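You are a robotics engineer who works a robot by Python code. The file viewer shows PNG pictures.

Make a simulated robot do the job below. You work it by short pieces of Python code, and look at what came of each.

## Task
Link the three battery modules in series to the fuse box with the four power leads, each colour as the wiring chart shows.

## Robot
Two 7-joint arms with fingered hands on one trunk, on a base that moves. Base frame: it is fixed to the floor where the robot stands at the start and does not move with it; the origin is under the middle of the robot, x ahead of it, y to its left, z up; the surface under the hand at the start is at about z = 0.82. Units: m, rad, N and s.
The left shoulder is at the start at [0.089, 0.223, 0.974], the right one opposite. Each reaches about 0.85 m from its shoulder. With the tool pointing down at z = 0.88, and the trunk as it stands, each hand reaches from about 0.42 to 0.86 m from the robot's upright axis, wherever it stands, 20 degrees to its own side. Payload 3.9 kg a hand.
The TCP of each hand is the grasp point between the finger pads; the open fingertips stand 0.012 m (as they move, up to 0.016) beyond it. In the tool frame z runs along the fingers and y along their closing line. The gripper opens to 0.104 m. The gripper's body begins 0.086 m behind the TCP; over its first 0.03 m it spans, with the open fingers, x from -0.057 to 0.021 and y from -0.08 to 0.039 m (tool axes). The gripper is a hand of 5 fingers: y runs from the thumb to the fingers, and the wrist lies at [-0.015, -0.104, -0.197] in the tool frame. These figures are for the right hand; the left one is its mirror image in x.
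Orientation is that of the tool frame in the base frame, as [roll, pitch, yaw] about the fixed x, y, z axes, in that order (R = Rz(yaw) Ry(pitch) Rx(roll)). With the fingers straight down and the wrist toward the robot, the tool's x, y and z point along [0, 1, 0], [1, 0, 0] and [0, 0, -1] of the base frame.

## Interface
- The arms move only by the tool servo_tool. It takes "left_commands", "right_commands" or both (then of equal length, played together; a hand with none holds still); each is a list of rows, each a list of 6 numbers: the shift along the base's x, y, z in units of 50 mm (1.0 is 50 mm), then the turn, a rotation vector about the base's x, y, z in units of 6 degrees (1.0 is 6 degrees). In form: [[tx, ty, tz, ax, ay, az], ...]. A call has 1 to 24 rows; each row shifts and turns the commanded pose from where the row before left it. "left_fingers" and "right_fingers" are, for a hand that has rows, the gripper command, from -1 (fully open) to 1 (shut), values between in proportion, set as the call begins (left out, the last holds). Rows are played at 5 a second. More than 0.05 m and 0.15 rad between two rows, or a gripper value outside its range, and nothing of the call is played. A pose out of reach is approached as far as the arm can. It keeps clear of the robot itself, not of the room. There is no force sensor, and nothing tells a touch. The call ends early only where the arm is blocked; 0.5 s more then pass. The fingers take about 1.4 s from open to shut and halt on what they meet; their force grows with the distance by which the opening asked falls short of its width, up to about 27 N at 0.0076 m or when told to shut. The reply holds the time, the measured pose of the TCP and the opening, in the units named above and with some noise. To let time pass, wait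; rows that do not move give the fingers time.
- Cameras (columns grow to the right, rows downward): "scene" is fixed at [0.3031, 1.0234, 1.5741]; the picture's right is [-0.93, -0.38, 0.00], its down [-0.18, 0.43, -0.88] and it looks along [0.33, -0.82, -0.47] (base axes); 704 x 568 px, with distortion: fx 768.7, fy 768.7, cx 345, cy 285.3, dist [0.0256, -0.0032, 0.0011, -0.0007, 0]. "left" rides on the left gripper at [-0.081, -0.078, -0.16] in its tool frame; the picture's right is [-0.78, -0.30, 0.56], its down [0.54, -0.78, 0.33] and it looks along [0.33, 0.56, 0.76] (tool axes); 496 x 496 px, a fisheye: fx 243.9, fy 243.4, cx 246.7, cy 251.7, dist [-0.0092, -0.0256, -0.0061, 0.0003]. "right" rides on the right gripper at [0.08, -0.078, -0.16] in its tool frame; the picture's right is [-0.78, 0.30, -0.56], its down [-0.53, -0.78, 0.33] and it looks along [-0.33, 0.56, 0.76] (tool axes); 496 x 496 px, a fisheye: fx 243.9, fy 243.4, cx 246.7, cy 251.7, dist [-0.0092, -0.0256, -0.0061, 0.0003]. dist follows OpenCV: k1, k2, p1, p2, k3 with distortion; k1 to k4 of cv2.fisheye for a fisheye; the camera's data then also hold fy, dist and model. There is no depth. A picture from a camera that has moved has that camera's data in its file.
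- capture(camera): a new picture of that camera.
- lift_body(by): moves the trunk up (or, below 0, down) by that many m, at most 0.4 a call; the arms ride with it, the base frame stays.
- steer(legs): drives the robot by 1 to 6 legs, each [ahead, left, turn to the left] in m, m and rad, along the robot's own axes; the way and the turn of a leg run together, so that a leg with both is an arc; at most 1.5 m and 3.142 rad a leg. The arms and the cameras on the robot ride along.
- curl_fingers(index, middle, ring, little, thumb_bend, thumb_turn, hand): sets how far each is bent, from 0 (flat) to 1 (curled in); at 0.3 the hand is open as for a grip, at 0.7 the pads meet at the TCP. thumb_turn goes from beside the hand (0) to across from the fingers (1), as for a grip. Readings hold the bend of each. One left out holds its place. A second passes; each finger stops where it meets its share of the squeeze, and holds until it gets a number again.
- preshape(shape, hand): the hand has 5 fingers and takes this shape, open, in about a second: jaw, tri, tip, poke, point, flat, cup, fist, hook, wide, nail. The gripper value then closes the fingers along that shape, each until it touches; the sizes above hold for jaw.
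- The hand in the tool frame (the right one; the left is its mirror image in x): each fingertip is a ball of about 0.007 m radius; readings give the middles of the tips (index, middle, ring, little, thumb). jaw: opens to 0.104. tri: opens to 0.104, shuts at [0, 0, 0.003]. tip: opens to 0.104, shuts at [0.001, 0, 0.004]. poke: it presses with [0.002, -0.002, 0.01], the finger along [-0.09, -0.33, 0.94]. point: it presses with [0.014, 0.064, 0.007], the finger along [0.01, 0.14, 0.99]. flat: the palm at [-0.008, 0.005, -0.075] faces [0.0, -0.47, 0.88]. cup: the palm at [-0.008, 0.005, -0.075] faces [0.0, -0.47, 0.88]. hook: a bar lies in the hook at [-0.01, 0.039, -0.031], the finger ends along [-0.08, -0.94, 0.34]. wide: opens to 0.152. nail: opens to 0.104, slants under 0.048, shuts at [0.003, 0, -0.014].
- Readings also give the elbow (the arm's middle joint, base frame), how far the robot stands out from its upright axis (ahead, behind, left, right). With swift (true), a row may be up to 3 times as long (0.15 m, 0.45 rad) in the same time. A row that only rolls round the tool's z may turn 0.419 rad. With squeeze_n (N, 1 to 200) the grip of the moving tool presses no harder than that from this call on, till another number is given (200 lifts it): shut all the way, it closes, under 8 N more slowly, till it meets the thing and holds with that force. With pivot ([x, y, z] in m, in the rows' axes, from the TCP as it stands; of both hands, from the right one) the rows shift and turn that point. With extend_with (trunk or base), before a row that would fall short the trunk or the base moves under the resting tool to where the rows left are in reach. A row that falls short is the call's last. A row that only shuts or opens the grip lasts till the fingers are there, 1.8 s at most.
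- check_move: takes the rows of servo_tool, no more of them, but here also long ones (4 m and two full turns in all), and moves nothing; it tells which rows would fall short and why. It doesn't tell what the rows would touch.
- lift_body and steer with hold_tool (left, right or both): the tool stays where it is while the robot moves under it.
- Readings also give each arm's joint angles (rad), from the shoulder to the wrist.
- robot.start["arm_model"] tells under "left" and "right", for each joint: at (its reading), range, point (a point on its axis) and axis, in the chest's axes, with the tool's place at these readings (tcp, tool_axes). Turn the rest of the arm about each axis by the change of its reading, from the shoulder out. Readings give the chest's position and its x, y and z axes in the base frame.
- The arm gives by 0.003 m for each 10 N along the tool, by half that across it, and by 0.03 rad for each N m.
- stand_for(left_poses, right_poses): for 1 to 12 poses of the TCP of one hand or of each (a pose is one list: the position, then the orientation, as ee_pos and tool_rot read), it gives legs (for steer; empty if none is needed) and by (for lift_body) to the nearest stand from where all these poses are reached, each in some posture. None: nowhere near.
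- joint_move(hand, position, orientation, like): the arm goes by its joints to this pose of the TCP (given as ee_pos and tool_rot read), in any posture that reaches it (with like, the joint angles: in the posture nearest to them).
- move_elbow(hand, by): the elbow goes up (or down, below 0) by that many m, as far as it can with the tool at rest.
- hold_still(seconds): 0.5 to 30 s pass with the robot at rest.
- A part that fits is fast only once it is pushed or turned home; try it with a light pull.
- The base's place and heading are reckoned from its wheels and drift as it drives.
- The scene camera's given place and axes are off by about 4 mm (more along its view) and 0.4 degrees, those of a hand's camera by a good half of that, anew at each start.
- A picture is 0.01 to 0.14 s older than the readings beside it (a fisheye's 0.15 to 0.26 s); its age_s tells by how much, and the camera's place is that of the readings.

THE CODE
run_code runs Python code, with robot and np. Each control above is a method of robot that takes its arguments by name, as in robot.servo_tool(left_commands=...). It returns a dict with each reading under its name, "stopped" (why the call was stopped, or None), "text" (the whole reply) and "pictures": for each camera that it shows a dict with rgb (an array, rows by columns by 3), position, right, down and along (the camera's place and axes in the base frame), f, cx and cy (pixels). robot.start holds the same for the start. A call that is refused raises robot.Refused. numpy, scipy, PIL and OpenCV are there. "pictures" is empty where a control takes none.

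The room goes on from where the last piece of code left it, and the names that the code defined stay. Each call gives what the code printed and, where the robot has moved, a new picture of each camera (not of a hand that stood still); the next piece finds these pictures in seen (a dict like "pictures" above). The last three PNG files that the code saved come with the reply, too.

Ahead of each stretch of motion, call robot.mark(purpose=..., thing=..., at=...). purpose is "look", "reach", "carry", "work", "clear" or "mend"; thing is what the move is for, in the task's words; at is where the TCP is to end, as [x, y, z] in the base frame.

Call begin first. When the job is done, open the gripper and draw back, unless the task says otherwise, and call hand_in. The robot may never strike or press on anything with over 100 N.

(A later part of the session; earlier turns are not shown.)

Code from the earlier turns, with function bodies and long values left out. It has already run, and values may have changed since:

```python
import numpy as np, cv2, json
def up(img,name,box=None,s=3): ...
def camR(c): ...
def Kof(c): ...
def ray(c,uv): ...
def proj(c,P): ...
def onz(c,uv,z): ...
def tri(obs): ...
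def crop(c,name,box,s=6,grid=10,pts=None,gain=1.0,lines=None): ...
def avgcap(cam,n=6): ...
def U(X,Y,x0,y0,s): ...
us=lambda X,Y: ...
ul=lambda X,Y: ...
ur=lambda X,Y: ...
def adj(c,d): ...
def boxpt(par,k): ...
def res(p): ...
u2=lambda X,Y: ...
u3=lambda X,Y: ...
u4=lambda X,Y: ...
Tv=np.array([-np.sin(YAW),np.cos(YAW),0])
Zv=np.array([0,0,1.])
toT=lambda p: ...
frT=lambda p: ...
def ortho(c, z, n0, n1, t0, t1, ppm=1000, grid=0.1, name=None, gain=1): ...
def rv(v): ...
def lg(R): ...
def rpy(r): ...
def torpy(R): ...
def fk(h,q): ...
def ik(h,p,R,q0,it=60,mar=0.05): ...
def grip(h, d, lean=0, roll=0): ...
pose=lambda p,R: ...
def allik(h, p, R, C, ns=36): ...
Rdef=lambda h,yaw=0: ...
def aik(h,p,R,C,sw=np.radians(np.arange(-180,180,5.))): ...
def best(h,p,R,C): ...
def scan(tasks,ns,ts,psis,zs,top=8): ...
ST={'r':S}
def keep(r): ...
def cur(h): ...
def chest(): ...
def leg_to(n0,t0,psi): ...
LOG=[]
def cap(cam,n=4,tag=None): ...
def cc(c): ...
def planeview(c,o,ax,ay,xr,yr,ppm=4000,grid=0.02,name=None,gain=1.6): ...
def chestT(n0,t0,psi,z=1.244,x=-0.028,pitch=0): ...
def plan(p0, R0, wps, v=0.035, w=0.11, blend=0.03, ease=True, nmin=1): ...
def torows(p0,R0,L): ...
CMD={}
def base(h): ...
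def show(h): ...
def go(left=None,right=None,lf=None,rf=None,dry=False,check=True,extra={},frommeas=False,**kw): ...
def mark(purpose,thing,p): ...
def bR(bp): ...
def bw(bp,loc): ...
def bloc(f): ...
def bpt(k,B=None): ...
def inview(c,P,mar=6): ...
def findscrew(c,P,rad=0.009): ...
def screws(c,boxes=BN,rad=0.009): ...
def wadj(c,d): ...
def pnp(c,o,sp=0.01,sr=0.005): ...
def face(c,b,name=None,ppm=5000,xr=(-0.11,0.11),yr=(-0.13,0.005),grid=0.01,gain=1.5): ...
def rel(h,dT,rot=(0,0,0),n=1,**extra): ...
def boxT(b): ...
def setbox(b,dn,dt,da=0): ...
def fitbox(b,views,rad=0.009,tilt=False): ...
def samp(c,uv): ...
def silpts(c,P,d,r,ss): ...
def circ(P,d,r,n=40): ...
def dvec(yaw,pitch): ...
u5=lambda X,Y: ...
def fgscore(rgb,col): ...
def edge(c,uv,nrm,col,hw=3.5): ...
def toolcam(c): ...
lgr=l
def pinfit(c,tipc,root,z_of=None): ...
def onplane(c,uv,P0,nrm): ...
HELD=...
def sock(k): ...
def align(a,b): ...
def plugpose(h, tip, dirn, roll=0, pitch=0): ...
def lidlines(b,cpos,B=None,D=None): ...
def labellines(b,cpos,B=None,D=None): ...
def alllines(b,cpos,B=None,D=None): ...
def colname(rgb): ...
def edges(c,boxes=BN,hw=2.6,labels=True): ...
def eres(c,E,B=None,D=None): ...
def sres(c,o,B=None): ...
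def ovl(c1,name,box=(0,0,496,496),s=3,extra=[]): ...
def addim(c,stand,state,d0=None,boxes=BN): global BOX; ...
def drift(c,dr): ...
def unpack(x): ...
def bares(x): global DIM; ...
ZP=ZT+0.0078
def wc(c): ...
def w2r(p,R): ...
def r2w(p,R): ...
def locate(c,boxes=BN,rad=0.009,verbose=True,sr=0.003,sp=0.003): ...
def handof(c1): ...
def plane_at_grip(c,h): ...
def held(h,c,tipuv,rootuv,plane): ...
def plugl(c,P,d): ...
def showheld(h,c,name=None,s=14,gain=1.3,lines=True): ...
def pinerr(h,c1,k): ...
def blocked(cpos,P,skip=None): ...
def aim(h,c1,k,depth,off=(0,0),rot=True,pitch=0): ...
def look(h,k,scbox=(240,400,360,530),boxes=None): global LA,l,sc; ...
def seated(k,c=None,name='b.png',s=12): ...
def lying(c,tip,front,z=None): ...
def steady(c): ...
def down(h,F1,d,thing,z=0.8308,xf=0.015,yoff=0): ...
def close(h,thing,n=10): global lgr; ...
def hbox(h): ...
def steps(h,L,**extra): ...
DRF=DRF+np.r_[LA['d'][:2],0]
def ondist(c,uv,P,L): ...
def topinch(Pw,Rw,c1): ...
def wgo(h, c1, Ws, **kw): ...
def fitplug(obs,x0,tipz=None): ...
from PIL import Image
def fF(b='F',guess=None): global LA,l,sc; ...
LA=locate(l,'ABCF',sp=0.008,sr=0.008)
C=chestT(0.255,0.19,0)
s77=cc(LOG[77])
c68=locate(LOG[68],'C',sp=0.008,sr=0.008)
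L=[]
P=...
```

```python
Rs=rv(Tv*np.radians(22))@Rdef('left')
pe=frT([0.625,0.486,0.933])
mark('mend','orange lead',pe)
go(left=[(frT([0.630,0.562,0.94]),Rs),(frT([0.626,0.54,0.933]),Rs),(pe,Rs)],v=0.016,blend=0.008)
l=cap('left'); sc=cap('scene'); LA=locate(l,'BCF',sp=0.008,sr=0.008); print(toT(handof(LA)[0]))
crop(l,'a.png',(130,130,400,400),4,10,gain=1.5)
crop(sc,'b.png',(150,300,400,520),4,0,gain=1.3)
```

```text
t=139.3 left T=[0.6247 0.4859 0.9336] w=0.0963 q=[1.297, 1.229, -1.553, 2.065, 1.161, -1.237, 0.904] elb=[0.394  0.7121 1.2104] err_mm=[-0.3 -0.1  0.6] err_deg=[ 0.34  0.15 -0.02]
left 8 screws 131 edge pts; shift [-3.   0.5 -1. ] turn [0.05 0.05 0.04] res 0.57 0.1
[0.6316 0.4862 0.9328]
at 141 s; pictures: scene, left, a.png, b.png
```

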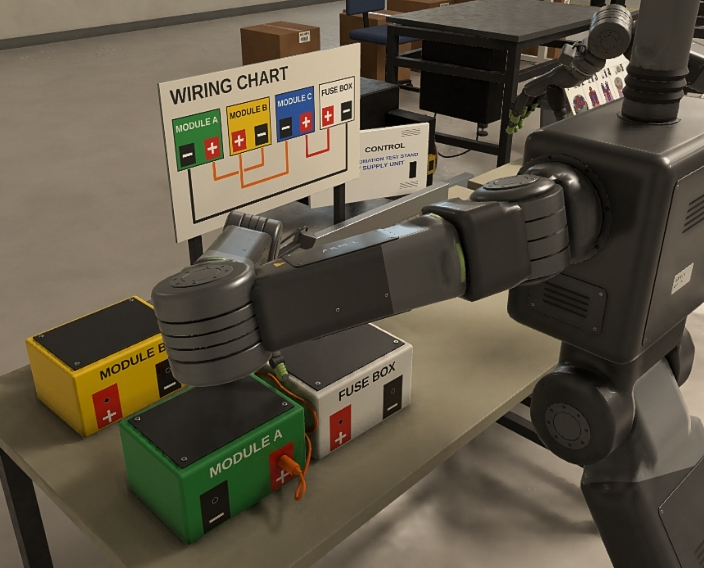

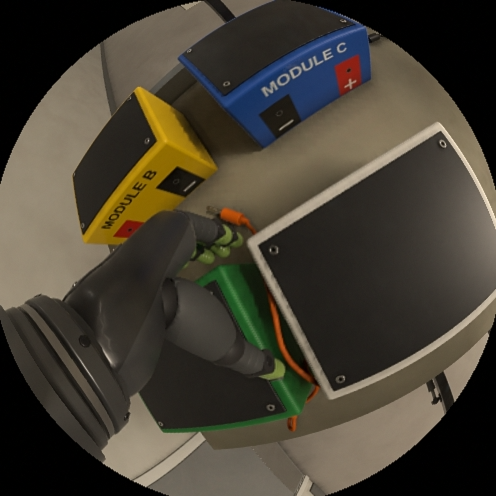

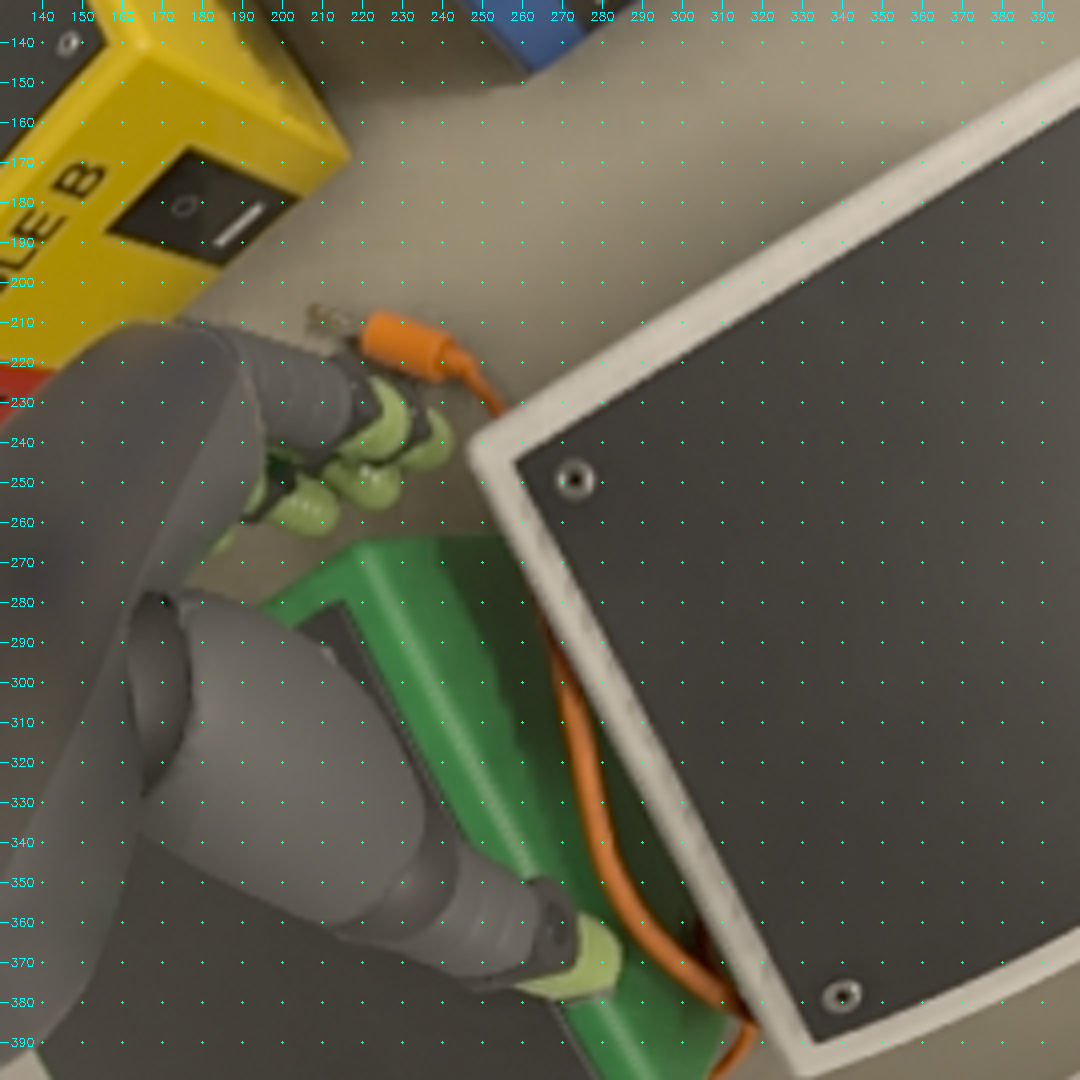

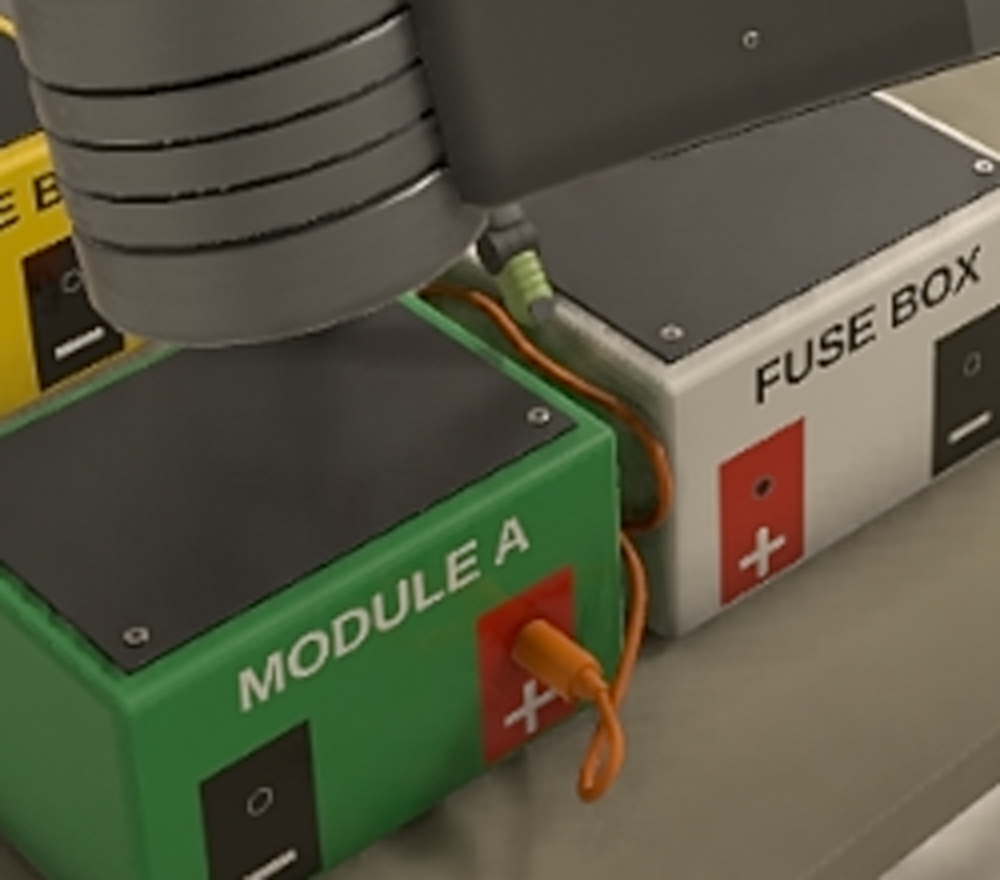

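```python
F1,d1=lying(LA,(206,208.3),(221.5,213))
print('rear',toT(onz(LA,(239.5,218.5),ZP)), np.degrees(np.arctan2(toT(d1)[1],toT(d1)[0])))
crop(l,'a.png',(190,190,270,245),14,10,gain=1.5,lines=plugl(LA,F1,d1))
crop(l,'b.png',(190,190,270,245),14,10,gain=1.5)
```

```text
lying: front [0.7531 0.5095 0.8294] dir [0.7824 0.6228 0.    ] len 0.0266
rear [0.731  0.4918 0.8294] 38.52318972447685
at 141 s; pictures: a.png, b.png
```

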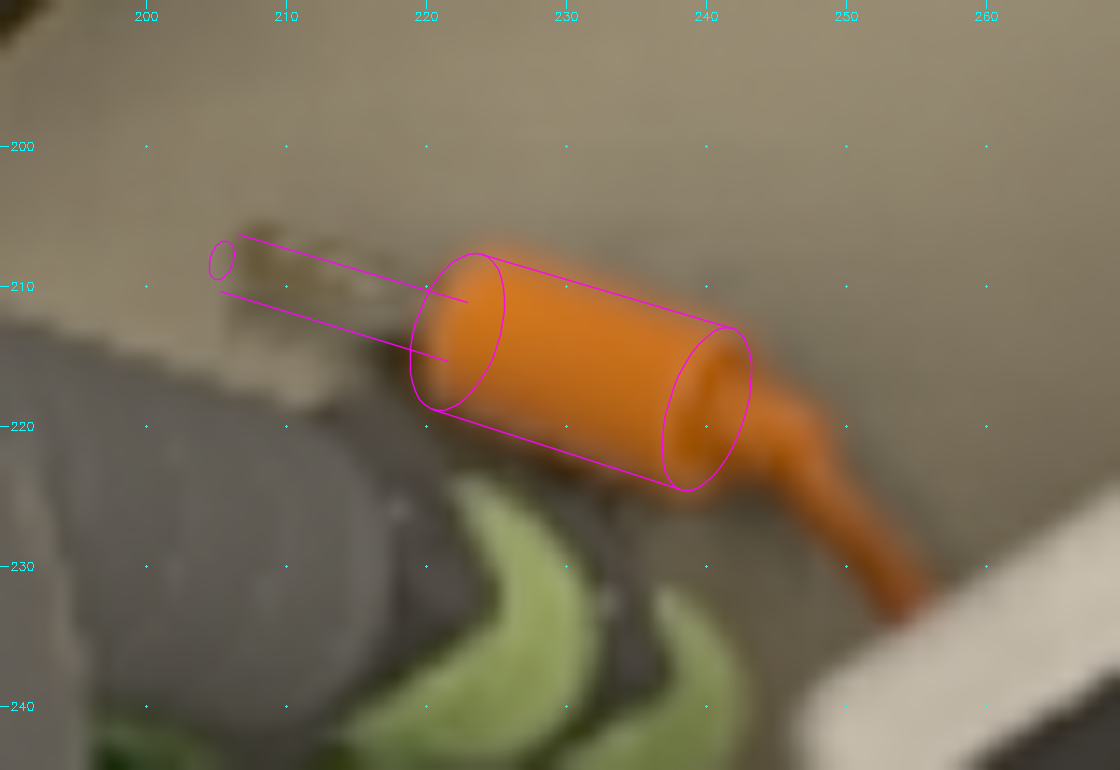

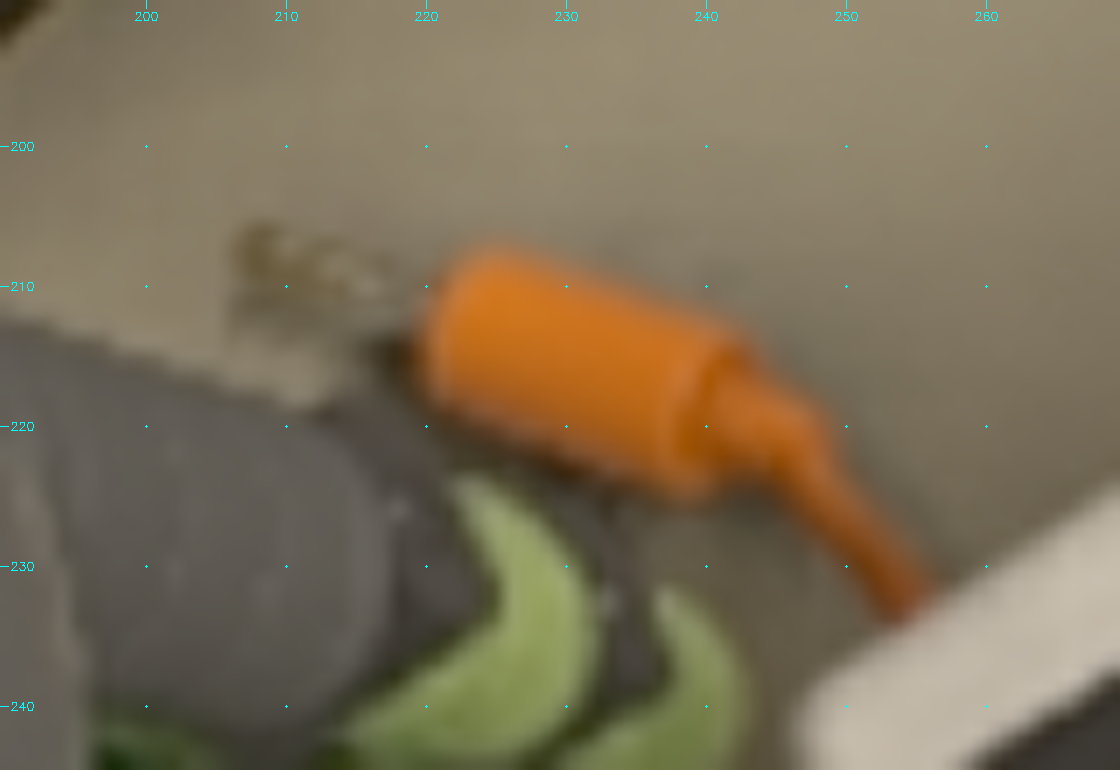

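```python
DRF=DRF+np.r_[frT([-0.0038,0.0004,0])[:2],0]
dd=lambda a: frT([np.cos(np.radians(a)),np.sin(np.radians(a)),0])
pg,Rg=w2r(F1-d1*0.015,grip('left',dd(36),2,2)); print(toT(pg))
pc,Rc=base('left')
top=pg+frT([0.008,0,0]); top[2]=0.968
hov=pg+frT([0.006,0,0]); hov[2]=0.872
mark('reach','orange lead',pg)
wp=[(pc+frT([0.02,0.004,0.05]),rv(Tv*np.radians(14))@Rdef('left')),(frT([0.70,0.50,0.99]),grip('left',dd(-30),0,0)),(top,Rg)]
r=go(left=wp,v=0.04,w=0.14,blend=0.02)
if r is not None:
    keep(robot.preshape(shape='tri',hand='left'))
    go(left=[(hov,Rg)],lf=0.42,v=0.018)
    l=cap('left'); LA=locate(l,'ABCF',sp=0.008,sr=0.008); print(toT(handof(LA)[0]),ST['r']['left_fingertips'])
    crop(l,'a.png',(200,220,330,330),9,10,gain=1.5,lines=plugl(LA,F1,d1))
```

```text
[0.7347 0.5003 0.8294]
t=147.1 left T=[0.7432 0.5019 0.9689] w=0.0963 q=[1.635, 0.564, -1.937, 1.285, 1.525, -1.922, 2.899] elb=[0.5567 0.5671 1.2508] err_mm=[0.5 1.7 0.9] err_deg=[ 0.15  0.24 -0.26]
t=150.6 left T=[0.7405 0.5007 0.8719] w=0.0298 q=[1.464, 0.487, -2.007, 1.147, 1.482, -1.738, 2.901] elb=[0.5651 0.5476 1.2036] err_mm=[-0.1  0.5 -0.1] err_deg=[ 0.15  0.24 -0.26]
left 3 screws 33 edge pts; shift [1.6 1.8 1.2] turn [-0.13 -0.1   0.03] res 1.47 0.09
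[0.7478 0.5006 0.8742] [[-0.0079, 0.0227, 0.0041], [0.0091, 0.0218, 0.0037], [0.0248, -0.0067, -0.0553], [0.0352, -0.0075, -0.0629], [0.0011, -0.022, 0.0031]]
at 151 s; pictures: scene, left, a.png
```

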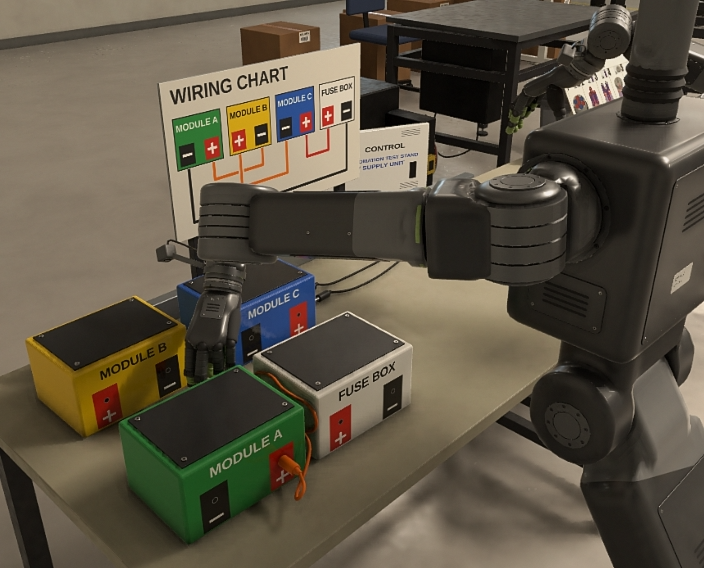

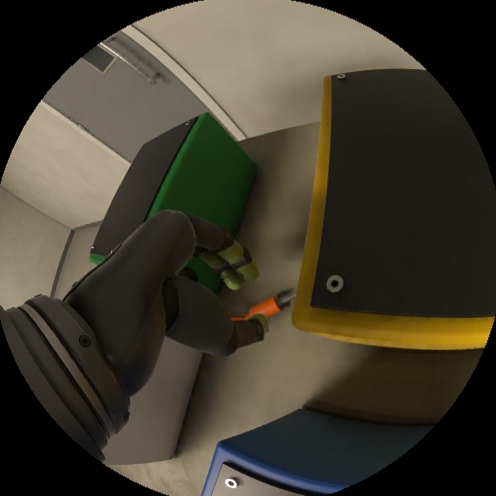

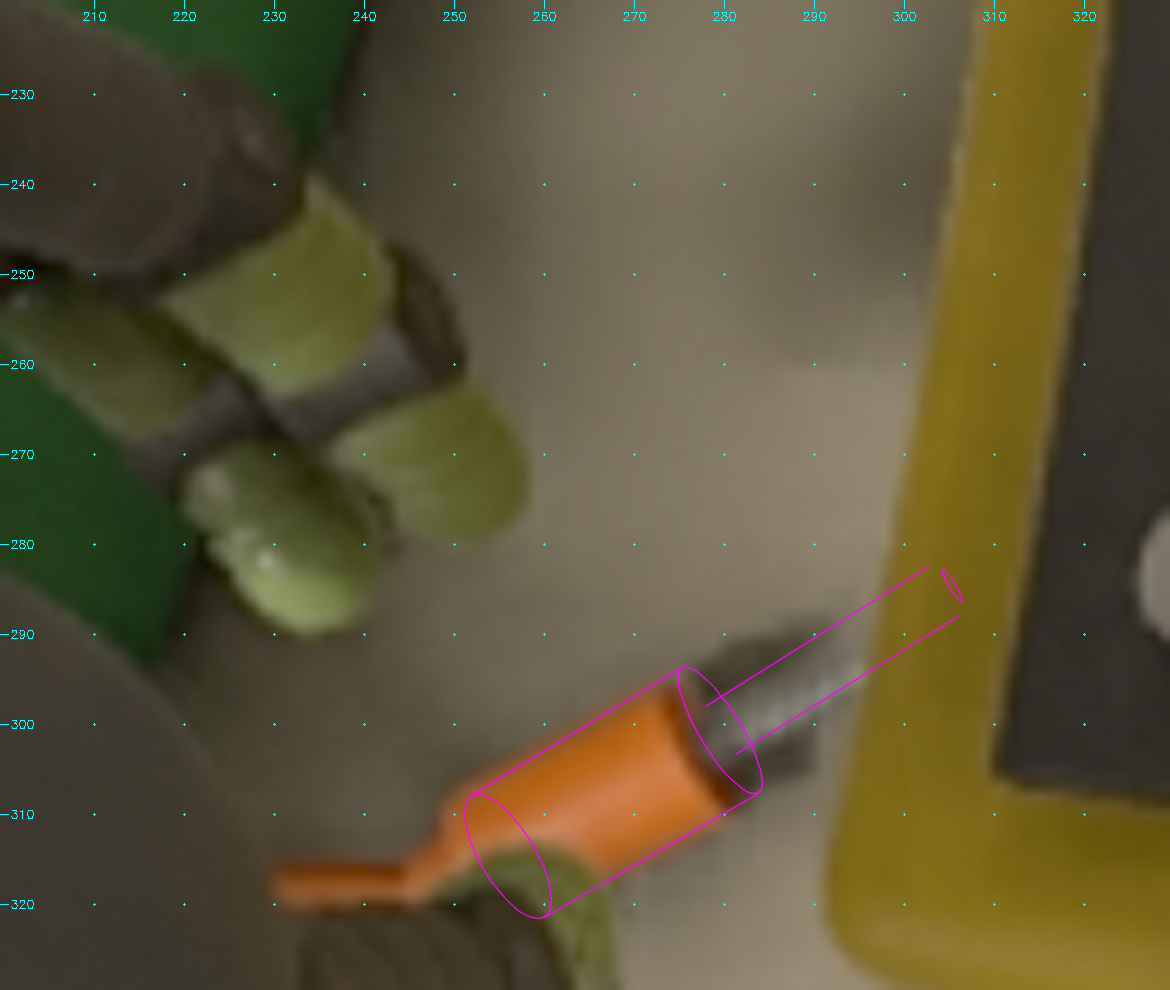

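```python
ls=steady(l); Fr=onz(ls,(277.2,302.2),ZP); Fw=onz(LA,(277.2,302.2),ZP); print(toT(Fr),toT(Fw),toT(w2r(Fw,np.eye(3))[0]))
rear=onz(ls,(253.3,316),ZP); print(toT(rear),np.linalg.norm(rear-Fr),np.degrees(np.arctan2(*toT(Fr-rear)[1::-1])))
d2=dd(38)
crop(l,'a.png',(225,270,310,330),12,10,gain=1.5,lines=plugl(ls,Fr,d2))
down('left',Fr,dd(37),'orange lead',z=0.8305,xf=0.0148)
l=cap('left'); crop(l,'b.png',(205,240,320,330),10,10,gain=1.6); print(ST['r']['left_fingertips'])
```

```text
[0.7434 0.5067 0.8294] [0.7501 0.5069 0.8294] [0.7443 0.5078 0.8294]
[0.7212 0.4892 0.8294] 0.02828413709036136 38.13873867569038
t=152.1 left T=[0.7313 0.4981 0.8325] w=0.03 q=[1.395, 0.464, -2.026, 1.107, 1.473, -1.669, 2.93] elb=[0.5634 0.5425 1.1841] err_mm=[-0.2  0.3  2. ] err_deg=[-0.07 -0.13  0.02]
[[-0.0079, 0.0227, 0.0041], [0.0091, 0.0218, 0.0037], [0.0248, -0.0067, -0.0553], [0.0352, -0.0075, -0.0629], [-0.0006, -0.0225, 0.0035]]
at 152 s; pictures: scene, left, a.png, b.png
```

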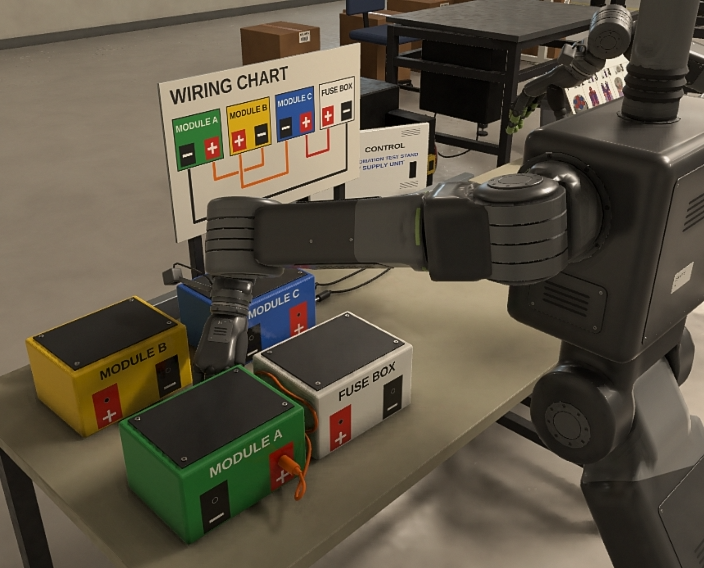

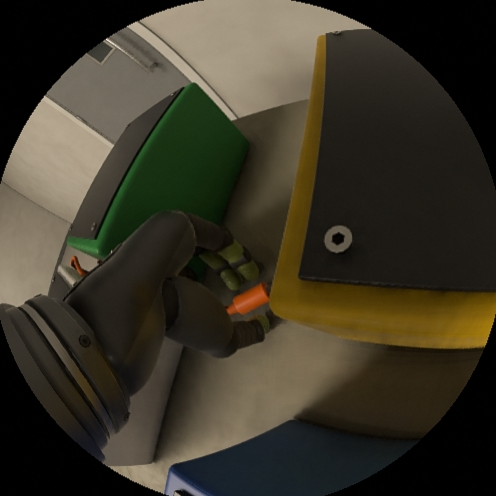

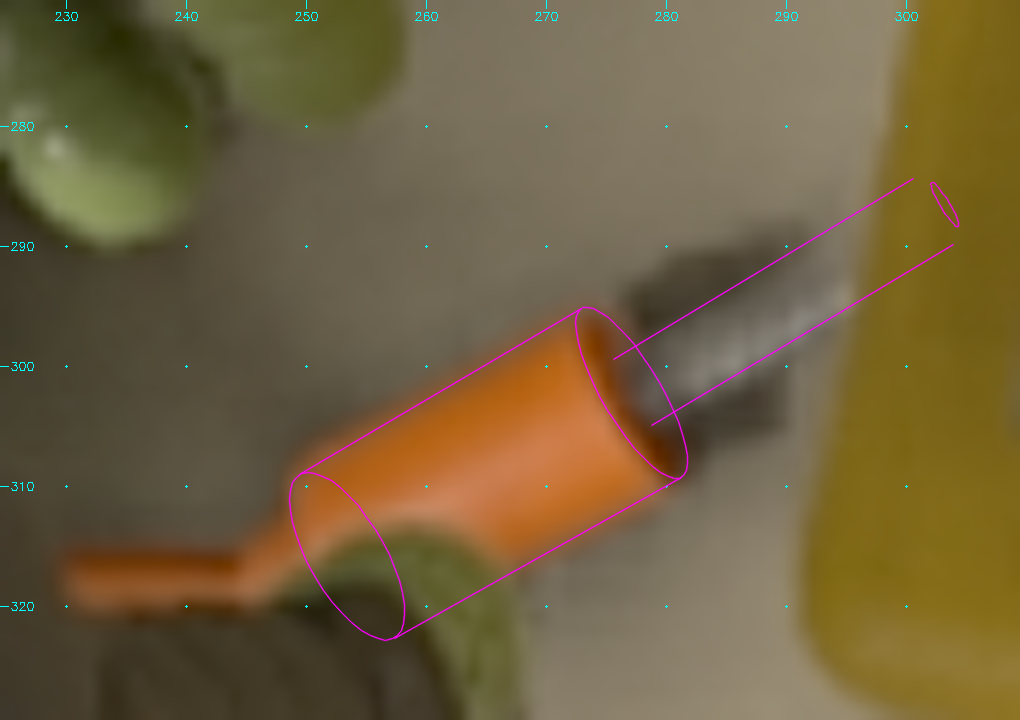

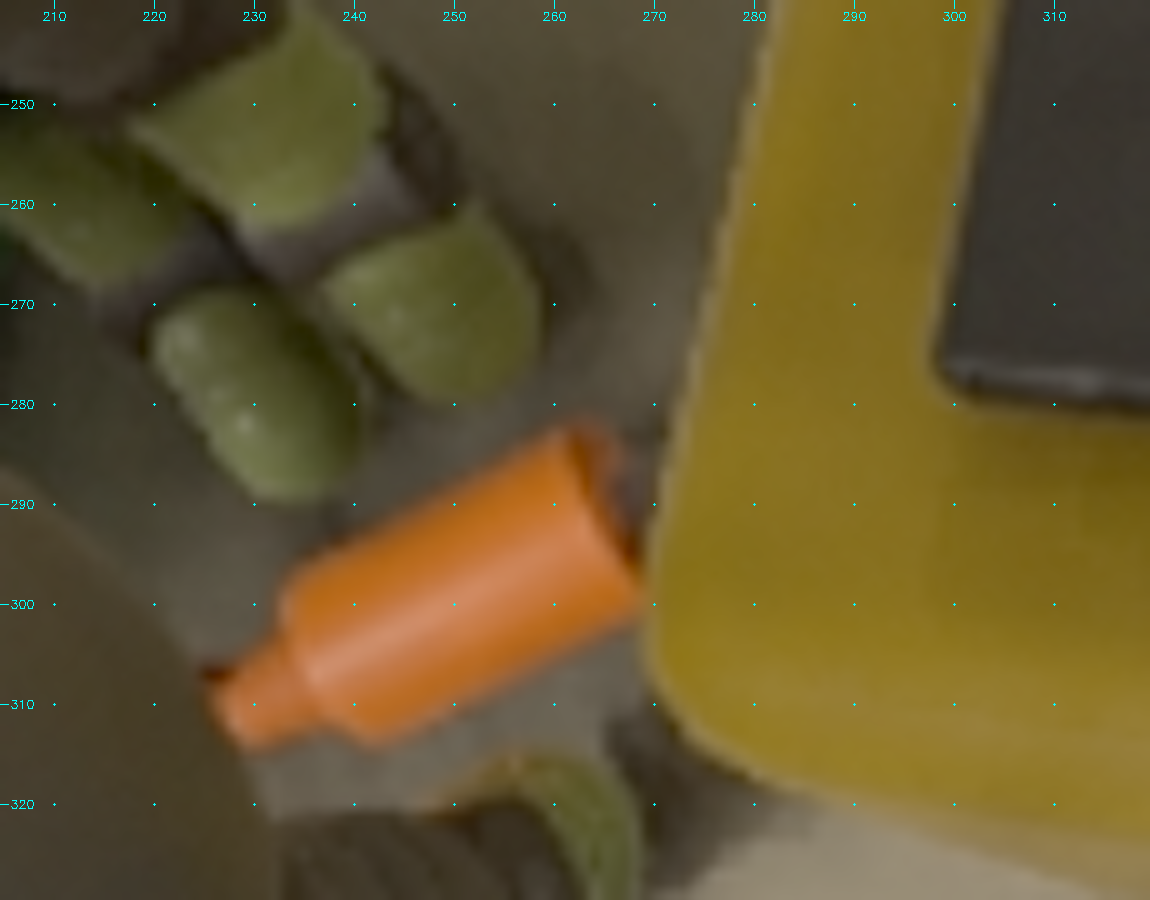

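```python
pl=plane_at_grip(l,'left'); tc=toolcam(l)
Ft=onplane(tc,(265.5,290.7),*pl); Rt=onplane(tc,(237.8,305),*pl); print(Ft,Rt,np.linalg.norm(Ft-Rt),HELD)
crop(l,'a.png',(215,265,290,325),14,10,gain=1.6,lines=plugl(tc,Ft,(Ft-Rt)/np.linalg.norm(Ft-Rt)))
```

```text
[-0.0144 -0.0004  0.0036] [0.013  0.0005 0.0027] 0.02750521626545439 {'left': {'F': array([-0.0156, -0.0046,  0.0041]), 'd': array([-0.9992,  0.0112,  0.0373])}}
at 152 s; pictures: a.png
```

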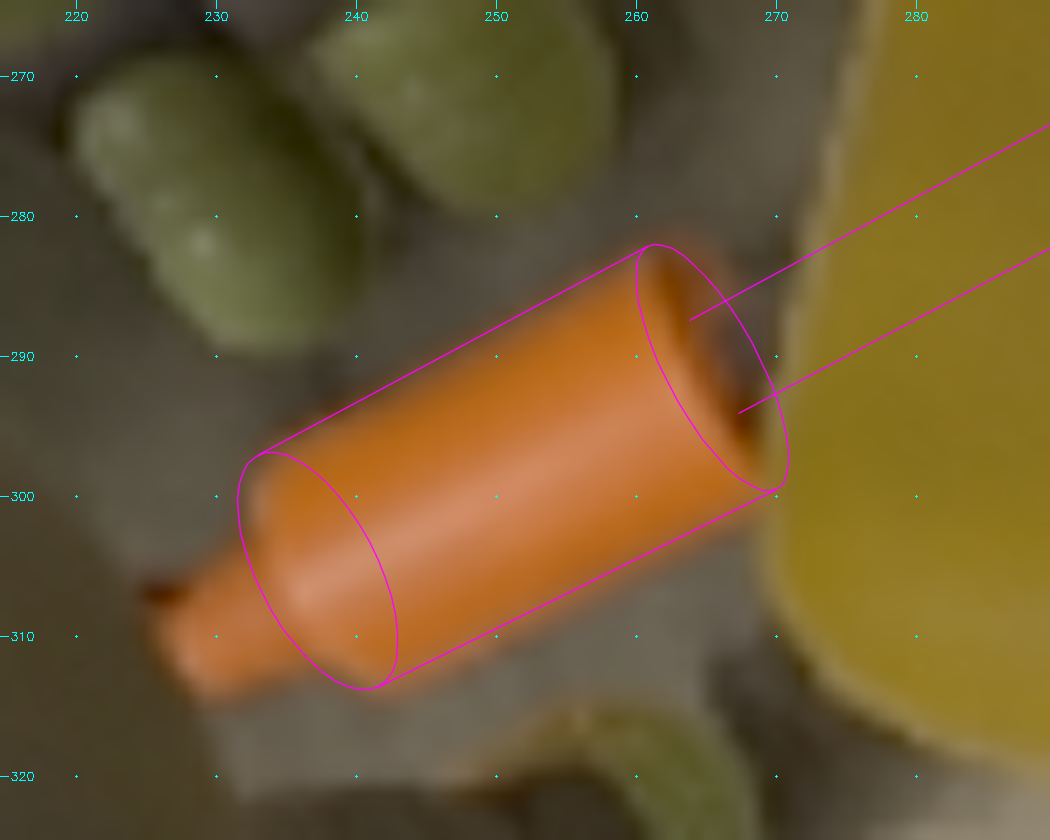

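```python
r=close('left','orange lead',7)
crop(lgr,'a.png',(215,255,305,330),12,10,gain=1.6)
```

```text
t=154.3 left T=[0.7331 0.4978 0.8329] w=0.0056 q=[1.395, 0.464, -2.025, 1.107, 1.473, -1.667, 2.93] elb=[0.5645 0.5396 1.1853] err_mm=[1.5 0.1 2.4] err_deg=[-0.3  -0.3   0.18]
[[-0.0099, 0.0091, 0.0055], [0.009, 0.0098, 0.0044], [0.0247, -0.0073, -0.0632], [0.0372, -0.0067, -0.0684], [-0.0001, -0.014, 0.004]]
at 154 s; pictures: scene, left, a.png
```

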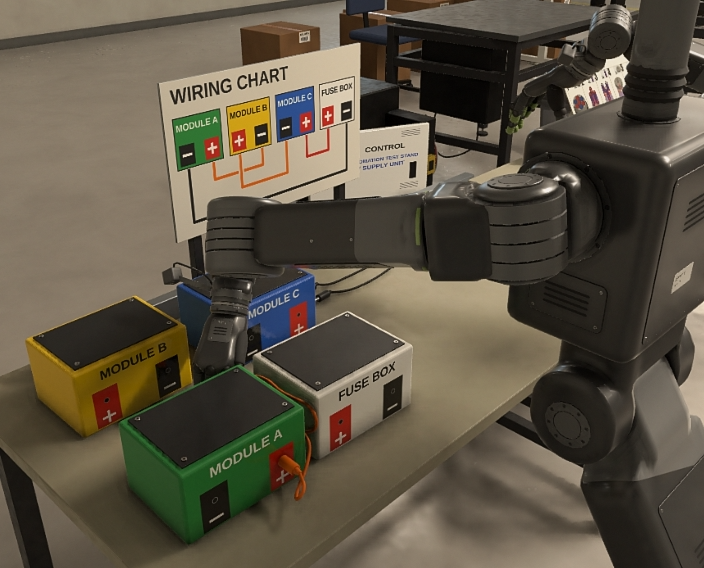

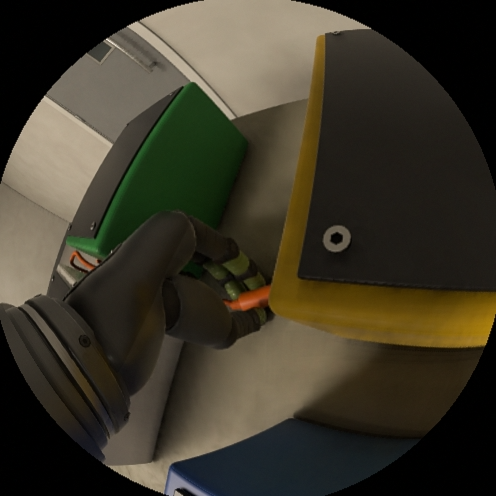

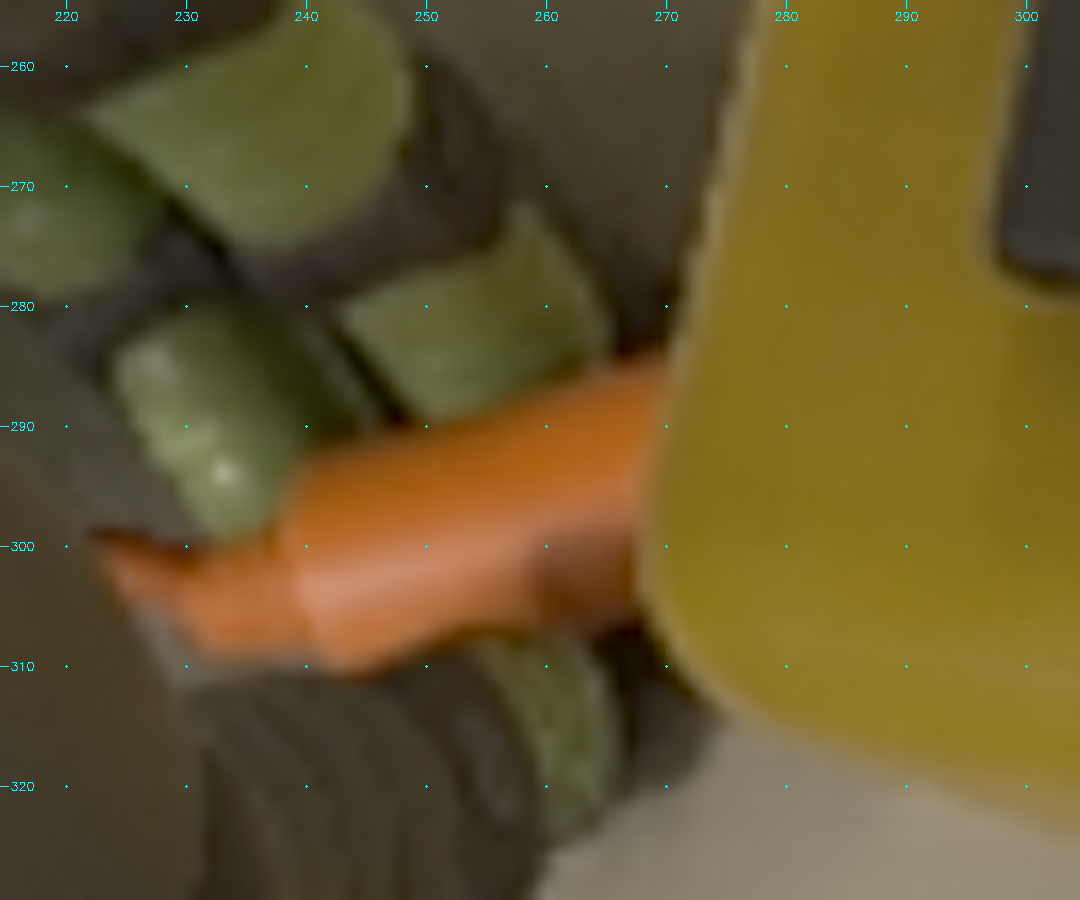

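```python
idx=[i for i,c in enumerate(LOG) if c['cam']=='left' and c['st']['left_shape']=='tri']
for i in idx:
    c=LOG[i]; s=c['st']; ft=np.array(s['left_fingertips'])*1000
    print(i,s['t'],toT(np.array(s['left_ee_pos'])),s['left_gripper_width'],ft[0],ft[1],ft[4],s['left_bend'])
```

```text
15 31.4 [0.5158 0.1973 0.8844] 0.0288 [-9.  21.6  4.6] [ 8.3 21.9  4. ] [  0.  -22.8   2.9] [0.58, 0.58, 0.95, 0.96, 0.59, 1.0]
17 33.1 [0.518  0.1996 0.8364] 0.0288 [-9.  21.6  4.6] [ 8.3 21.9  4. ] [  0.  -22.8   2.9] [0.58, 0.58, 0.95, 0.96, 0.59, 1.0]
18 33.8 [0.5183 0.1986 0.8348] 0.0288 [-9.  21.6  4.6] [ 8.3 21.9  4. ] [  0.  -22.8   2.9] [0.58, 0.58, 0.95, 0.96, 0.59, 1.0]
19 36.1 [0.5187 0.1994 0.8351] 0.0073 [-8.1  9.6  3.9] [ 3.5 12.3  2.9] [ -0.2 -10.5   2.2] [0.68, 0.66, 1.0, 1.0, 0.67, 1.0]
20 37.5 [0.5168 0.1975 0.8663] 0.0 [-8.6  5.5  3.8] [10.4  2.   2.1] [-1.1  0.7  0.4] [0.7, 0.72, 0.96, 0.97, 0.7, 1.0]
22 40.2 [0.5157 0.191  0.8322] 0.0305 [-8.3 21.5  3.4] [ 9.1 22.   3.2] [ -0.5 -22.6   3.3] [0.59, 0.59, 0.95, 0.96, 0.58, 1.0]
23 41.7 [0.5159 0.1919 0.8329] 0.0098 [-9.2  8.6  4.1] [ 8.9 10.1  3.4] [ -0.1 -16.3   3.2] [0.68, 0.68, 0.97, 0.98, 0.64, 1.0]
24 43.2 [0.5155 0.1933 0.8646] 0.0088 [-9.2  8.6  4.1] [ 8.9 10.1  3.4] [ -0.1 -16.3   3.2] [0.68, 0.68, 1.0, 1.0, 0.64, 1.0]
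26 47.8 [0.443  0.5552 0.8814] 0.009 [-9.2  8.6  4.1] [ 8.9 10.1  3.4] [ -0.1 -16.3   3.2] [0.68, 0.68, 1.0, 1.0, 0.64, 1.0]
28 49.3 [0.468  0.5463 0.8752] 0.009 [-9.2  8.6  4.1] [ 8.9 10.1  3.4] [ -0.1 -16.3   3.2] [0.68, 0.68, 1.0, 1.0, 0.64, 1.0]
30 50.5 [0.4789 0.5453 0.8747] 0.0084 [-9.2  8.6  4.1] [ 8.9 10.1  3.4] [ -0.1 -16.3   3.2] [0.68, 0.68, 1.0, 1.0, 0.64, 1.0]
32 51.5 [0.4891 0.5456 0.8746] 0.0081 [-7.7  9.2  3.7] [ 8.9 10.1  3.4] [  0.6 -16.6   3.4] [0.68, 0.68, 1.0, 1.0, 0.64, 1.0]
34 52.8 [0.4975 0.546  0.8741] 0.0079 [-7.7  9.2  3.7] [ 8.9 10.1  3.4] [  2.2 -16.5   3.1] [0.68, 0.68, 1.0, 1.0, 0.65, 1.0]
36 54.0 [0.502  0.5458 0.8745] 0.0077 [-7.7  9.2  3.7] [10.4  9.5  4.3] [  2.  -15.    3.1] [0.68, 0.68, 1.0, 1.0, 0.64, 1.0]
38 55.0 [0.5001 0.5447 0.8756] 0.0076 [-8.8  8.8  3.7] [10.4  9.5  4.3] [ -0.4 -15.8   2.9] [0.67, 0.68, 1.0, 1.0, 0.65, 1.0]
40 55.9 [0.5009 0.5444 0.8737] 0.0179 [-8.2 14.4  4.9] [ 9.8 15.7  4.3] [  0.  -20.9   3. ] [0.63, 0.63, 1.0, 1.0, 0.61, 1.0]
42 60.8 [0.4824 0.2162 0.8803] 0.0316 [-8.7 21.9  4.4] [ 9.1 22.   2.3] [ -0.1 -23.2   3.3] [0.58, 0.59, 0.95, 0.96, 0.58, 1.0]
44 62.4 [0.4721 0.2207 0.8315] 0.0317 [-8.7 21.9  4.4] [ 9.1 22.   2.3] [ -0.1 -23.2   3.3] [0.58, 0.59, 0.95, 0.96, 0.58, 1.0]
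45 65.3 [0.4703 0.2245 0.8329] 0.0069 [-9.2  7.7  3.8] [7.5 9.  4.8] [ -0.5 -16.3   3.3] [0.68, 0.68, 1.0, 1.0, 0.64, 1.0]
46 66.8 [0.4756 0.2304 0.8706] 0.0075 [-9.2  7.7  3.8] [9.  9.4 3.8] [ -0.5 -16.7   2.5] [0.68, 0.68, 1.0, 1.0, 0.64, 1.0]
48 70.9 [0.55   0.4893 1.0195] 0.0071 [-9.2  7.7  3.8] [ 9.  10.6  3.7] [  0.2 -17.2   2.7] [0.69, 0.68, 1.0, 1.0, 0.64, 1.0]
50 75.6 [0.7459 0.5332 0.9749] 0.0068 [-7.3  8.6  4.1] [9.2 8.5 3.4] [ -0.7 -17.3   2.8] [0.69, 0.69, 1.0, 1.0, 0.64, 1.0]
52 77.6 [0.7516 0.5316 0.8753] 0.0 [-9.3  6.3  3.7] [8.9 4.5 4. ] [ 0.4 -7.6  2.7] [0.7, 0.71, 0.97, 0.98, 0.69, 1.0]
54 79.4 [0.7357 0.5626 0.9064] 0.0385 [-9.6 27.8  3.8] [ 8.  26.3  4.5] [  0.4 -26.8   3. ] [0.55, 0.55, 0.95, 0.96, 0.55, 1.0]
62 94.8 [0.7476 0.5535 0.8829] 0.1015 [-6.8 58.5  2.5] [10.7 53.   3.6] [ -0.6 -59.4   1.5] [0.3, 0.35, 0.95, 0.96, 0.3, 0.97]
63 96.7 [0.7508 0.5504 0.8784] 0.0111 [-7.5  8.5  4.4] [9.7 9.5 3. ] [  0.3 -13.4   1.8] [0.69, 0.7, 0.96, 0.97, 0.64, 1.0]
64 99.1 [0.7436 0.5459 0.8421] 0.0103 [-7.5 10.2  3.5] [ 9.6 12.1  3.8] [ -0.6 -12.3   3.2] [0.68, 0.67, 0.95, 0.96, 0.66, 1.0]
82 150.6 [0.7405 0.5007 0.8719] 0.0298 [-7.9 22.7  4.1] [ 9.1 21.8  3.7] [  1.1 -22.    3.1] [0.59, 0.59, 0.95, 0.96, 0.59, 1.0]
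83 152.1 [0.7313 0.4981 0.8325] 0.03 [-7.9 22.7  4.1] [ 9.1 21.8  3.7] [ -0.6 -22.5   3.5] [0.59, 0.59, 0.95, 0.96, 0.58, 1.0]
84 154.3 [0.7331 0.4978 0.8329] 0.0056 [-9.9  9.1  5.5] [9.  9.8 4.4] [ -0.1 -14.    4. ] [0.67, 0.68, 1.0, 1.0, 0.67, 1.0]
at 154 s; pictures: none, as the robot has not moved
```

```python
bx=(215,255,305,330)
ims=[[crop(LOG[i],None,bx,5,10,gain=1.6) for i in row] for row in ((18,19,20),(22,23,24),(44,45,50),(83,84,84))]
Image.fromarray(np.vstack([np.hstack(r) for r in ims])).save('a.png')
```

```text
at 154 s; pictures: a.png
```

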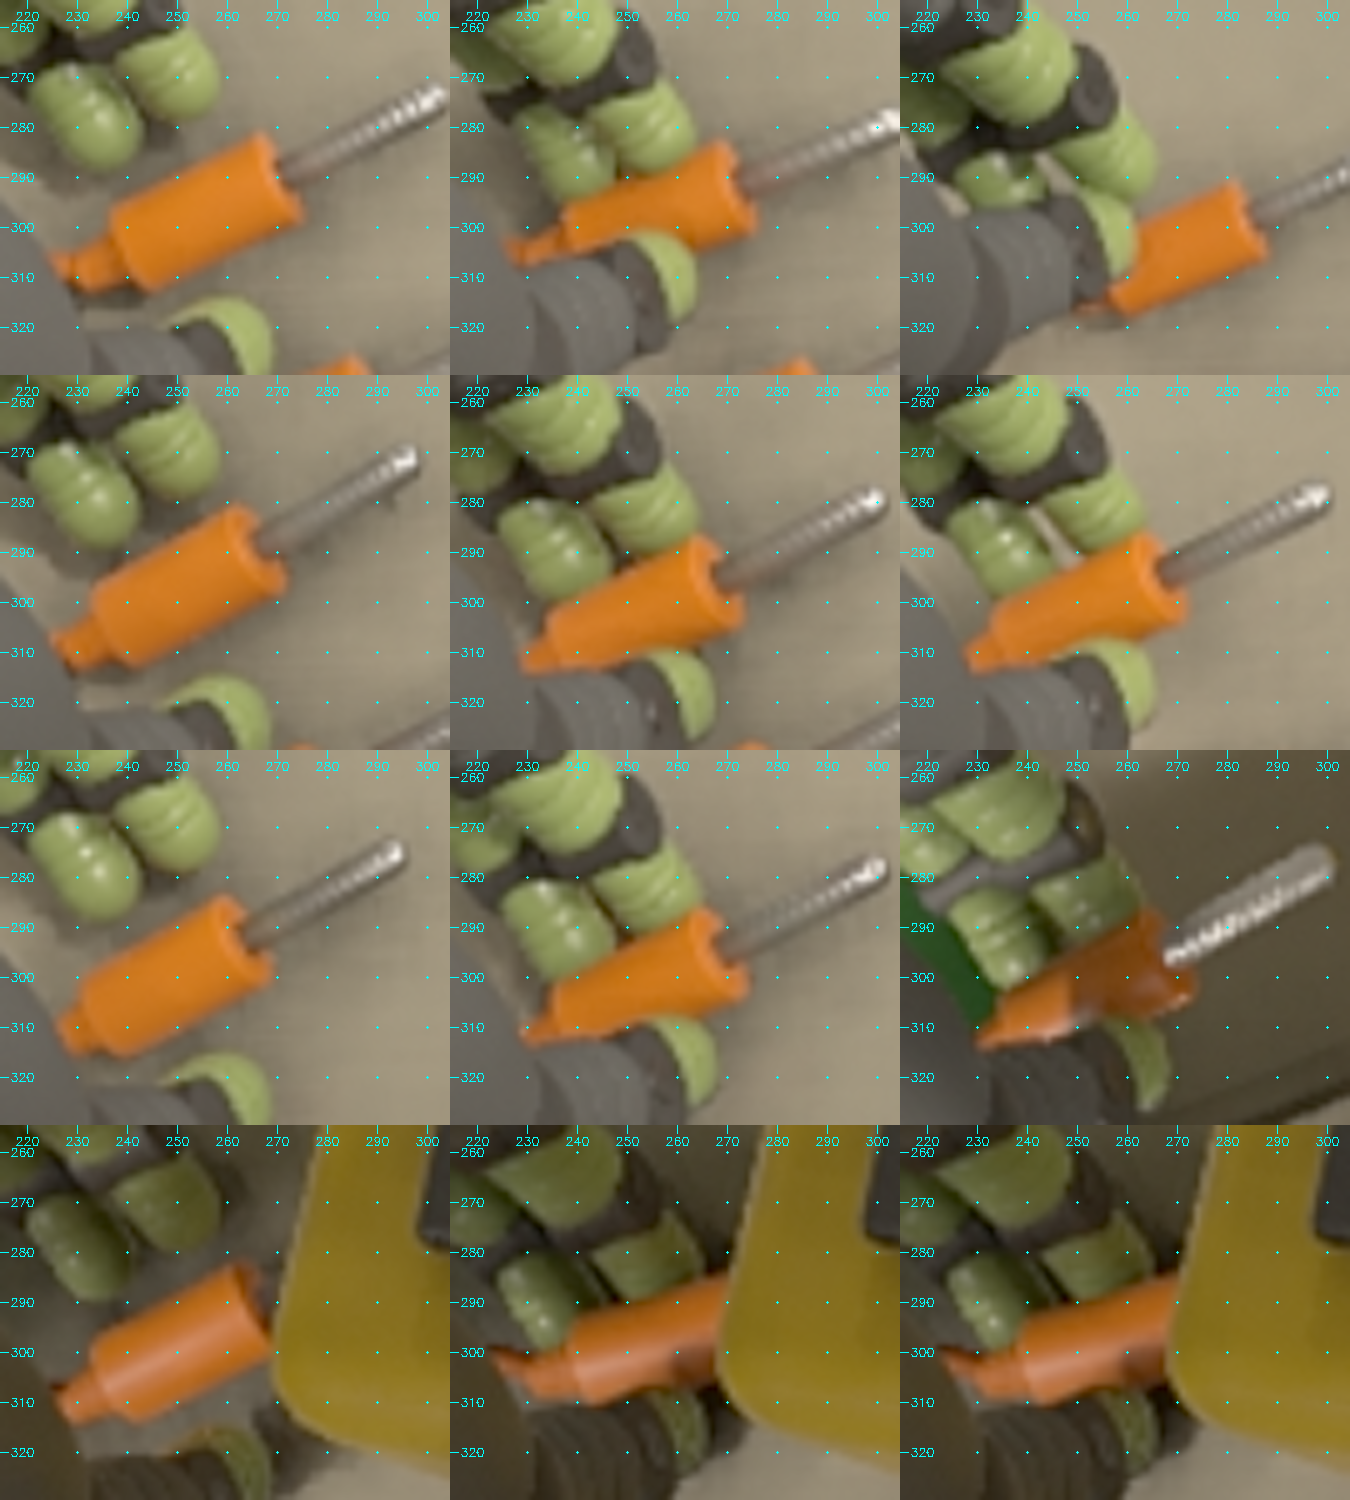

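```python
pc,Rc=CMD['left']
pe=pc+dd(37)*0.006+Zv*0.002
mark('mend','orange lead',pe)
keep(robot.servo_tool(left_commands=[[0,0,0.0,0,0,0],[0,0,0.02,0,0,0],[0,0,0.02,0,0,0]],left_fingers=0.47)); CMD['left']=(pc+Zv*0.002,Rc); show('left')
l=cap('left'); print(ST['r']['left_fingertips']); crop(l,'a.png',(215,255,305,330),12,10,gain=1.6)
```

```text
t=156.9 left T=[0.7314 0.4983 0.8327] w=0.0307 q=[1.395, 0.464, -2.025, 1.103, 1.473, -1.669, 2.927] elb=[0.5596 0.5396 1.179 ] err_mm=[-0.2  0.6  0.2] err_deg=[-0.39 -0.09  0.19]
[[-0.01, 0.0205, 0.0037], [0.0086, 0.0212, 0.0033], [0.0253, -0.0065, -0.0567], [0.0355, -0.008, -0.0624], [0.0003, -0.025, 0.0029]]
at 157 s; pictures: scene, left, a.png
```

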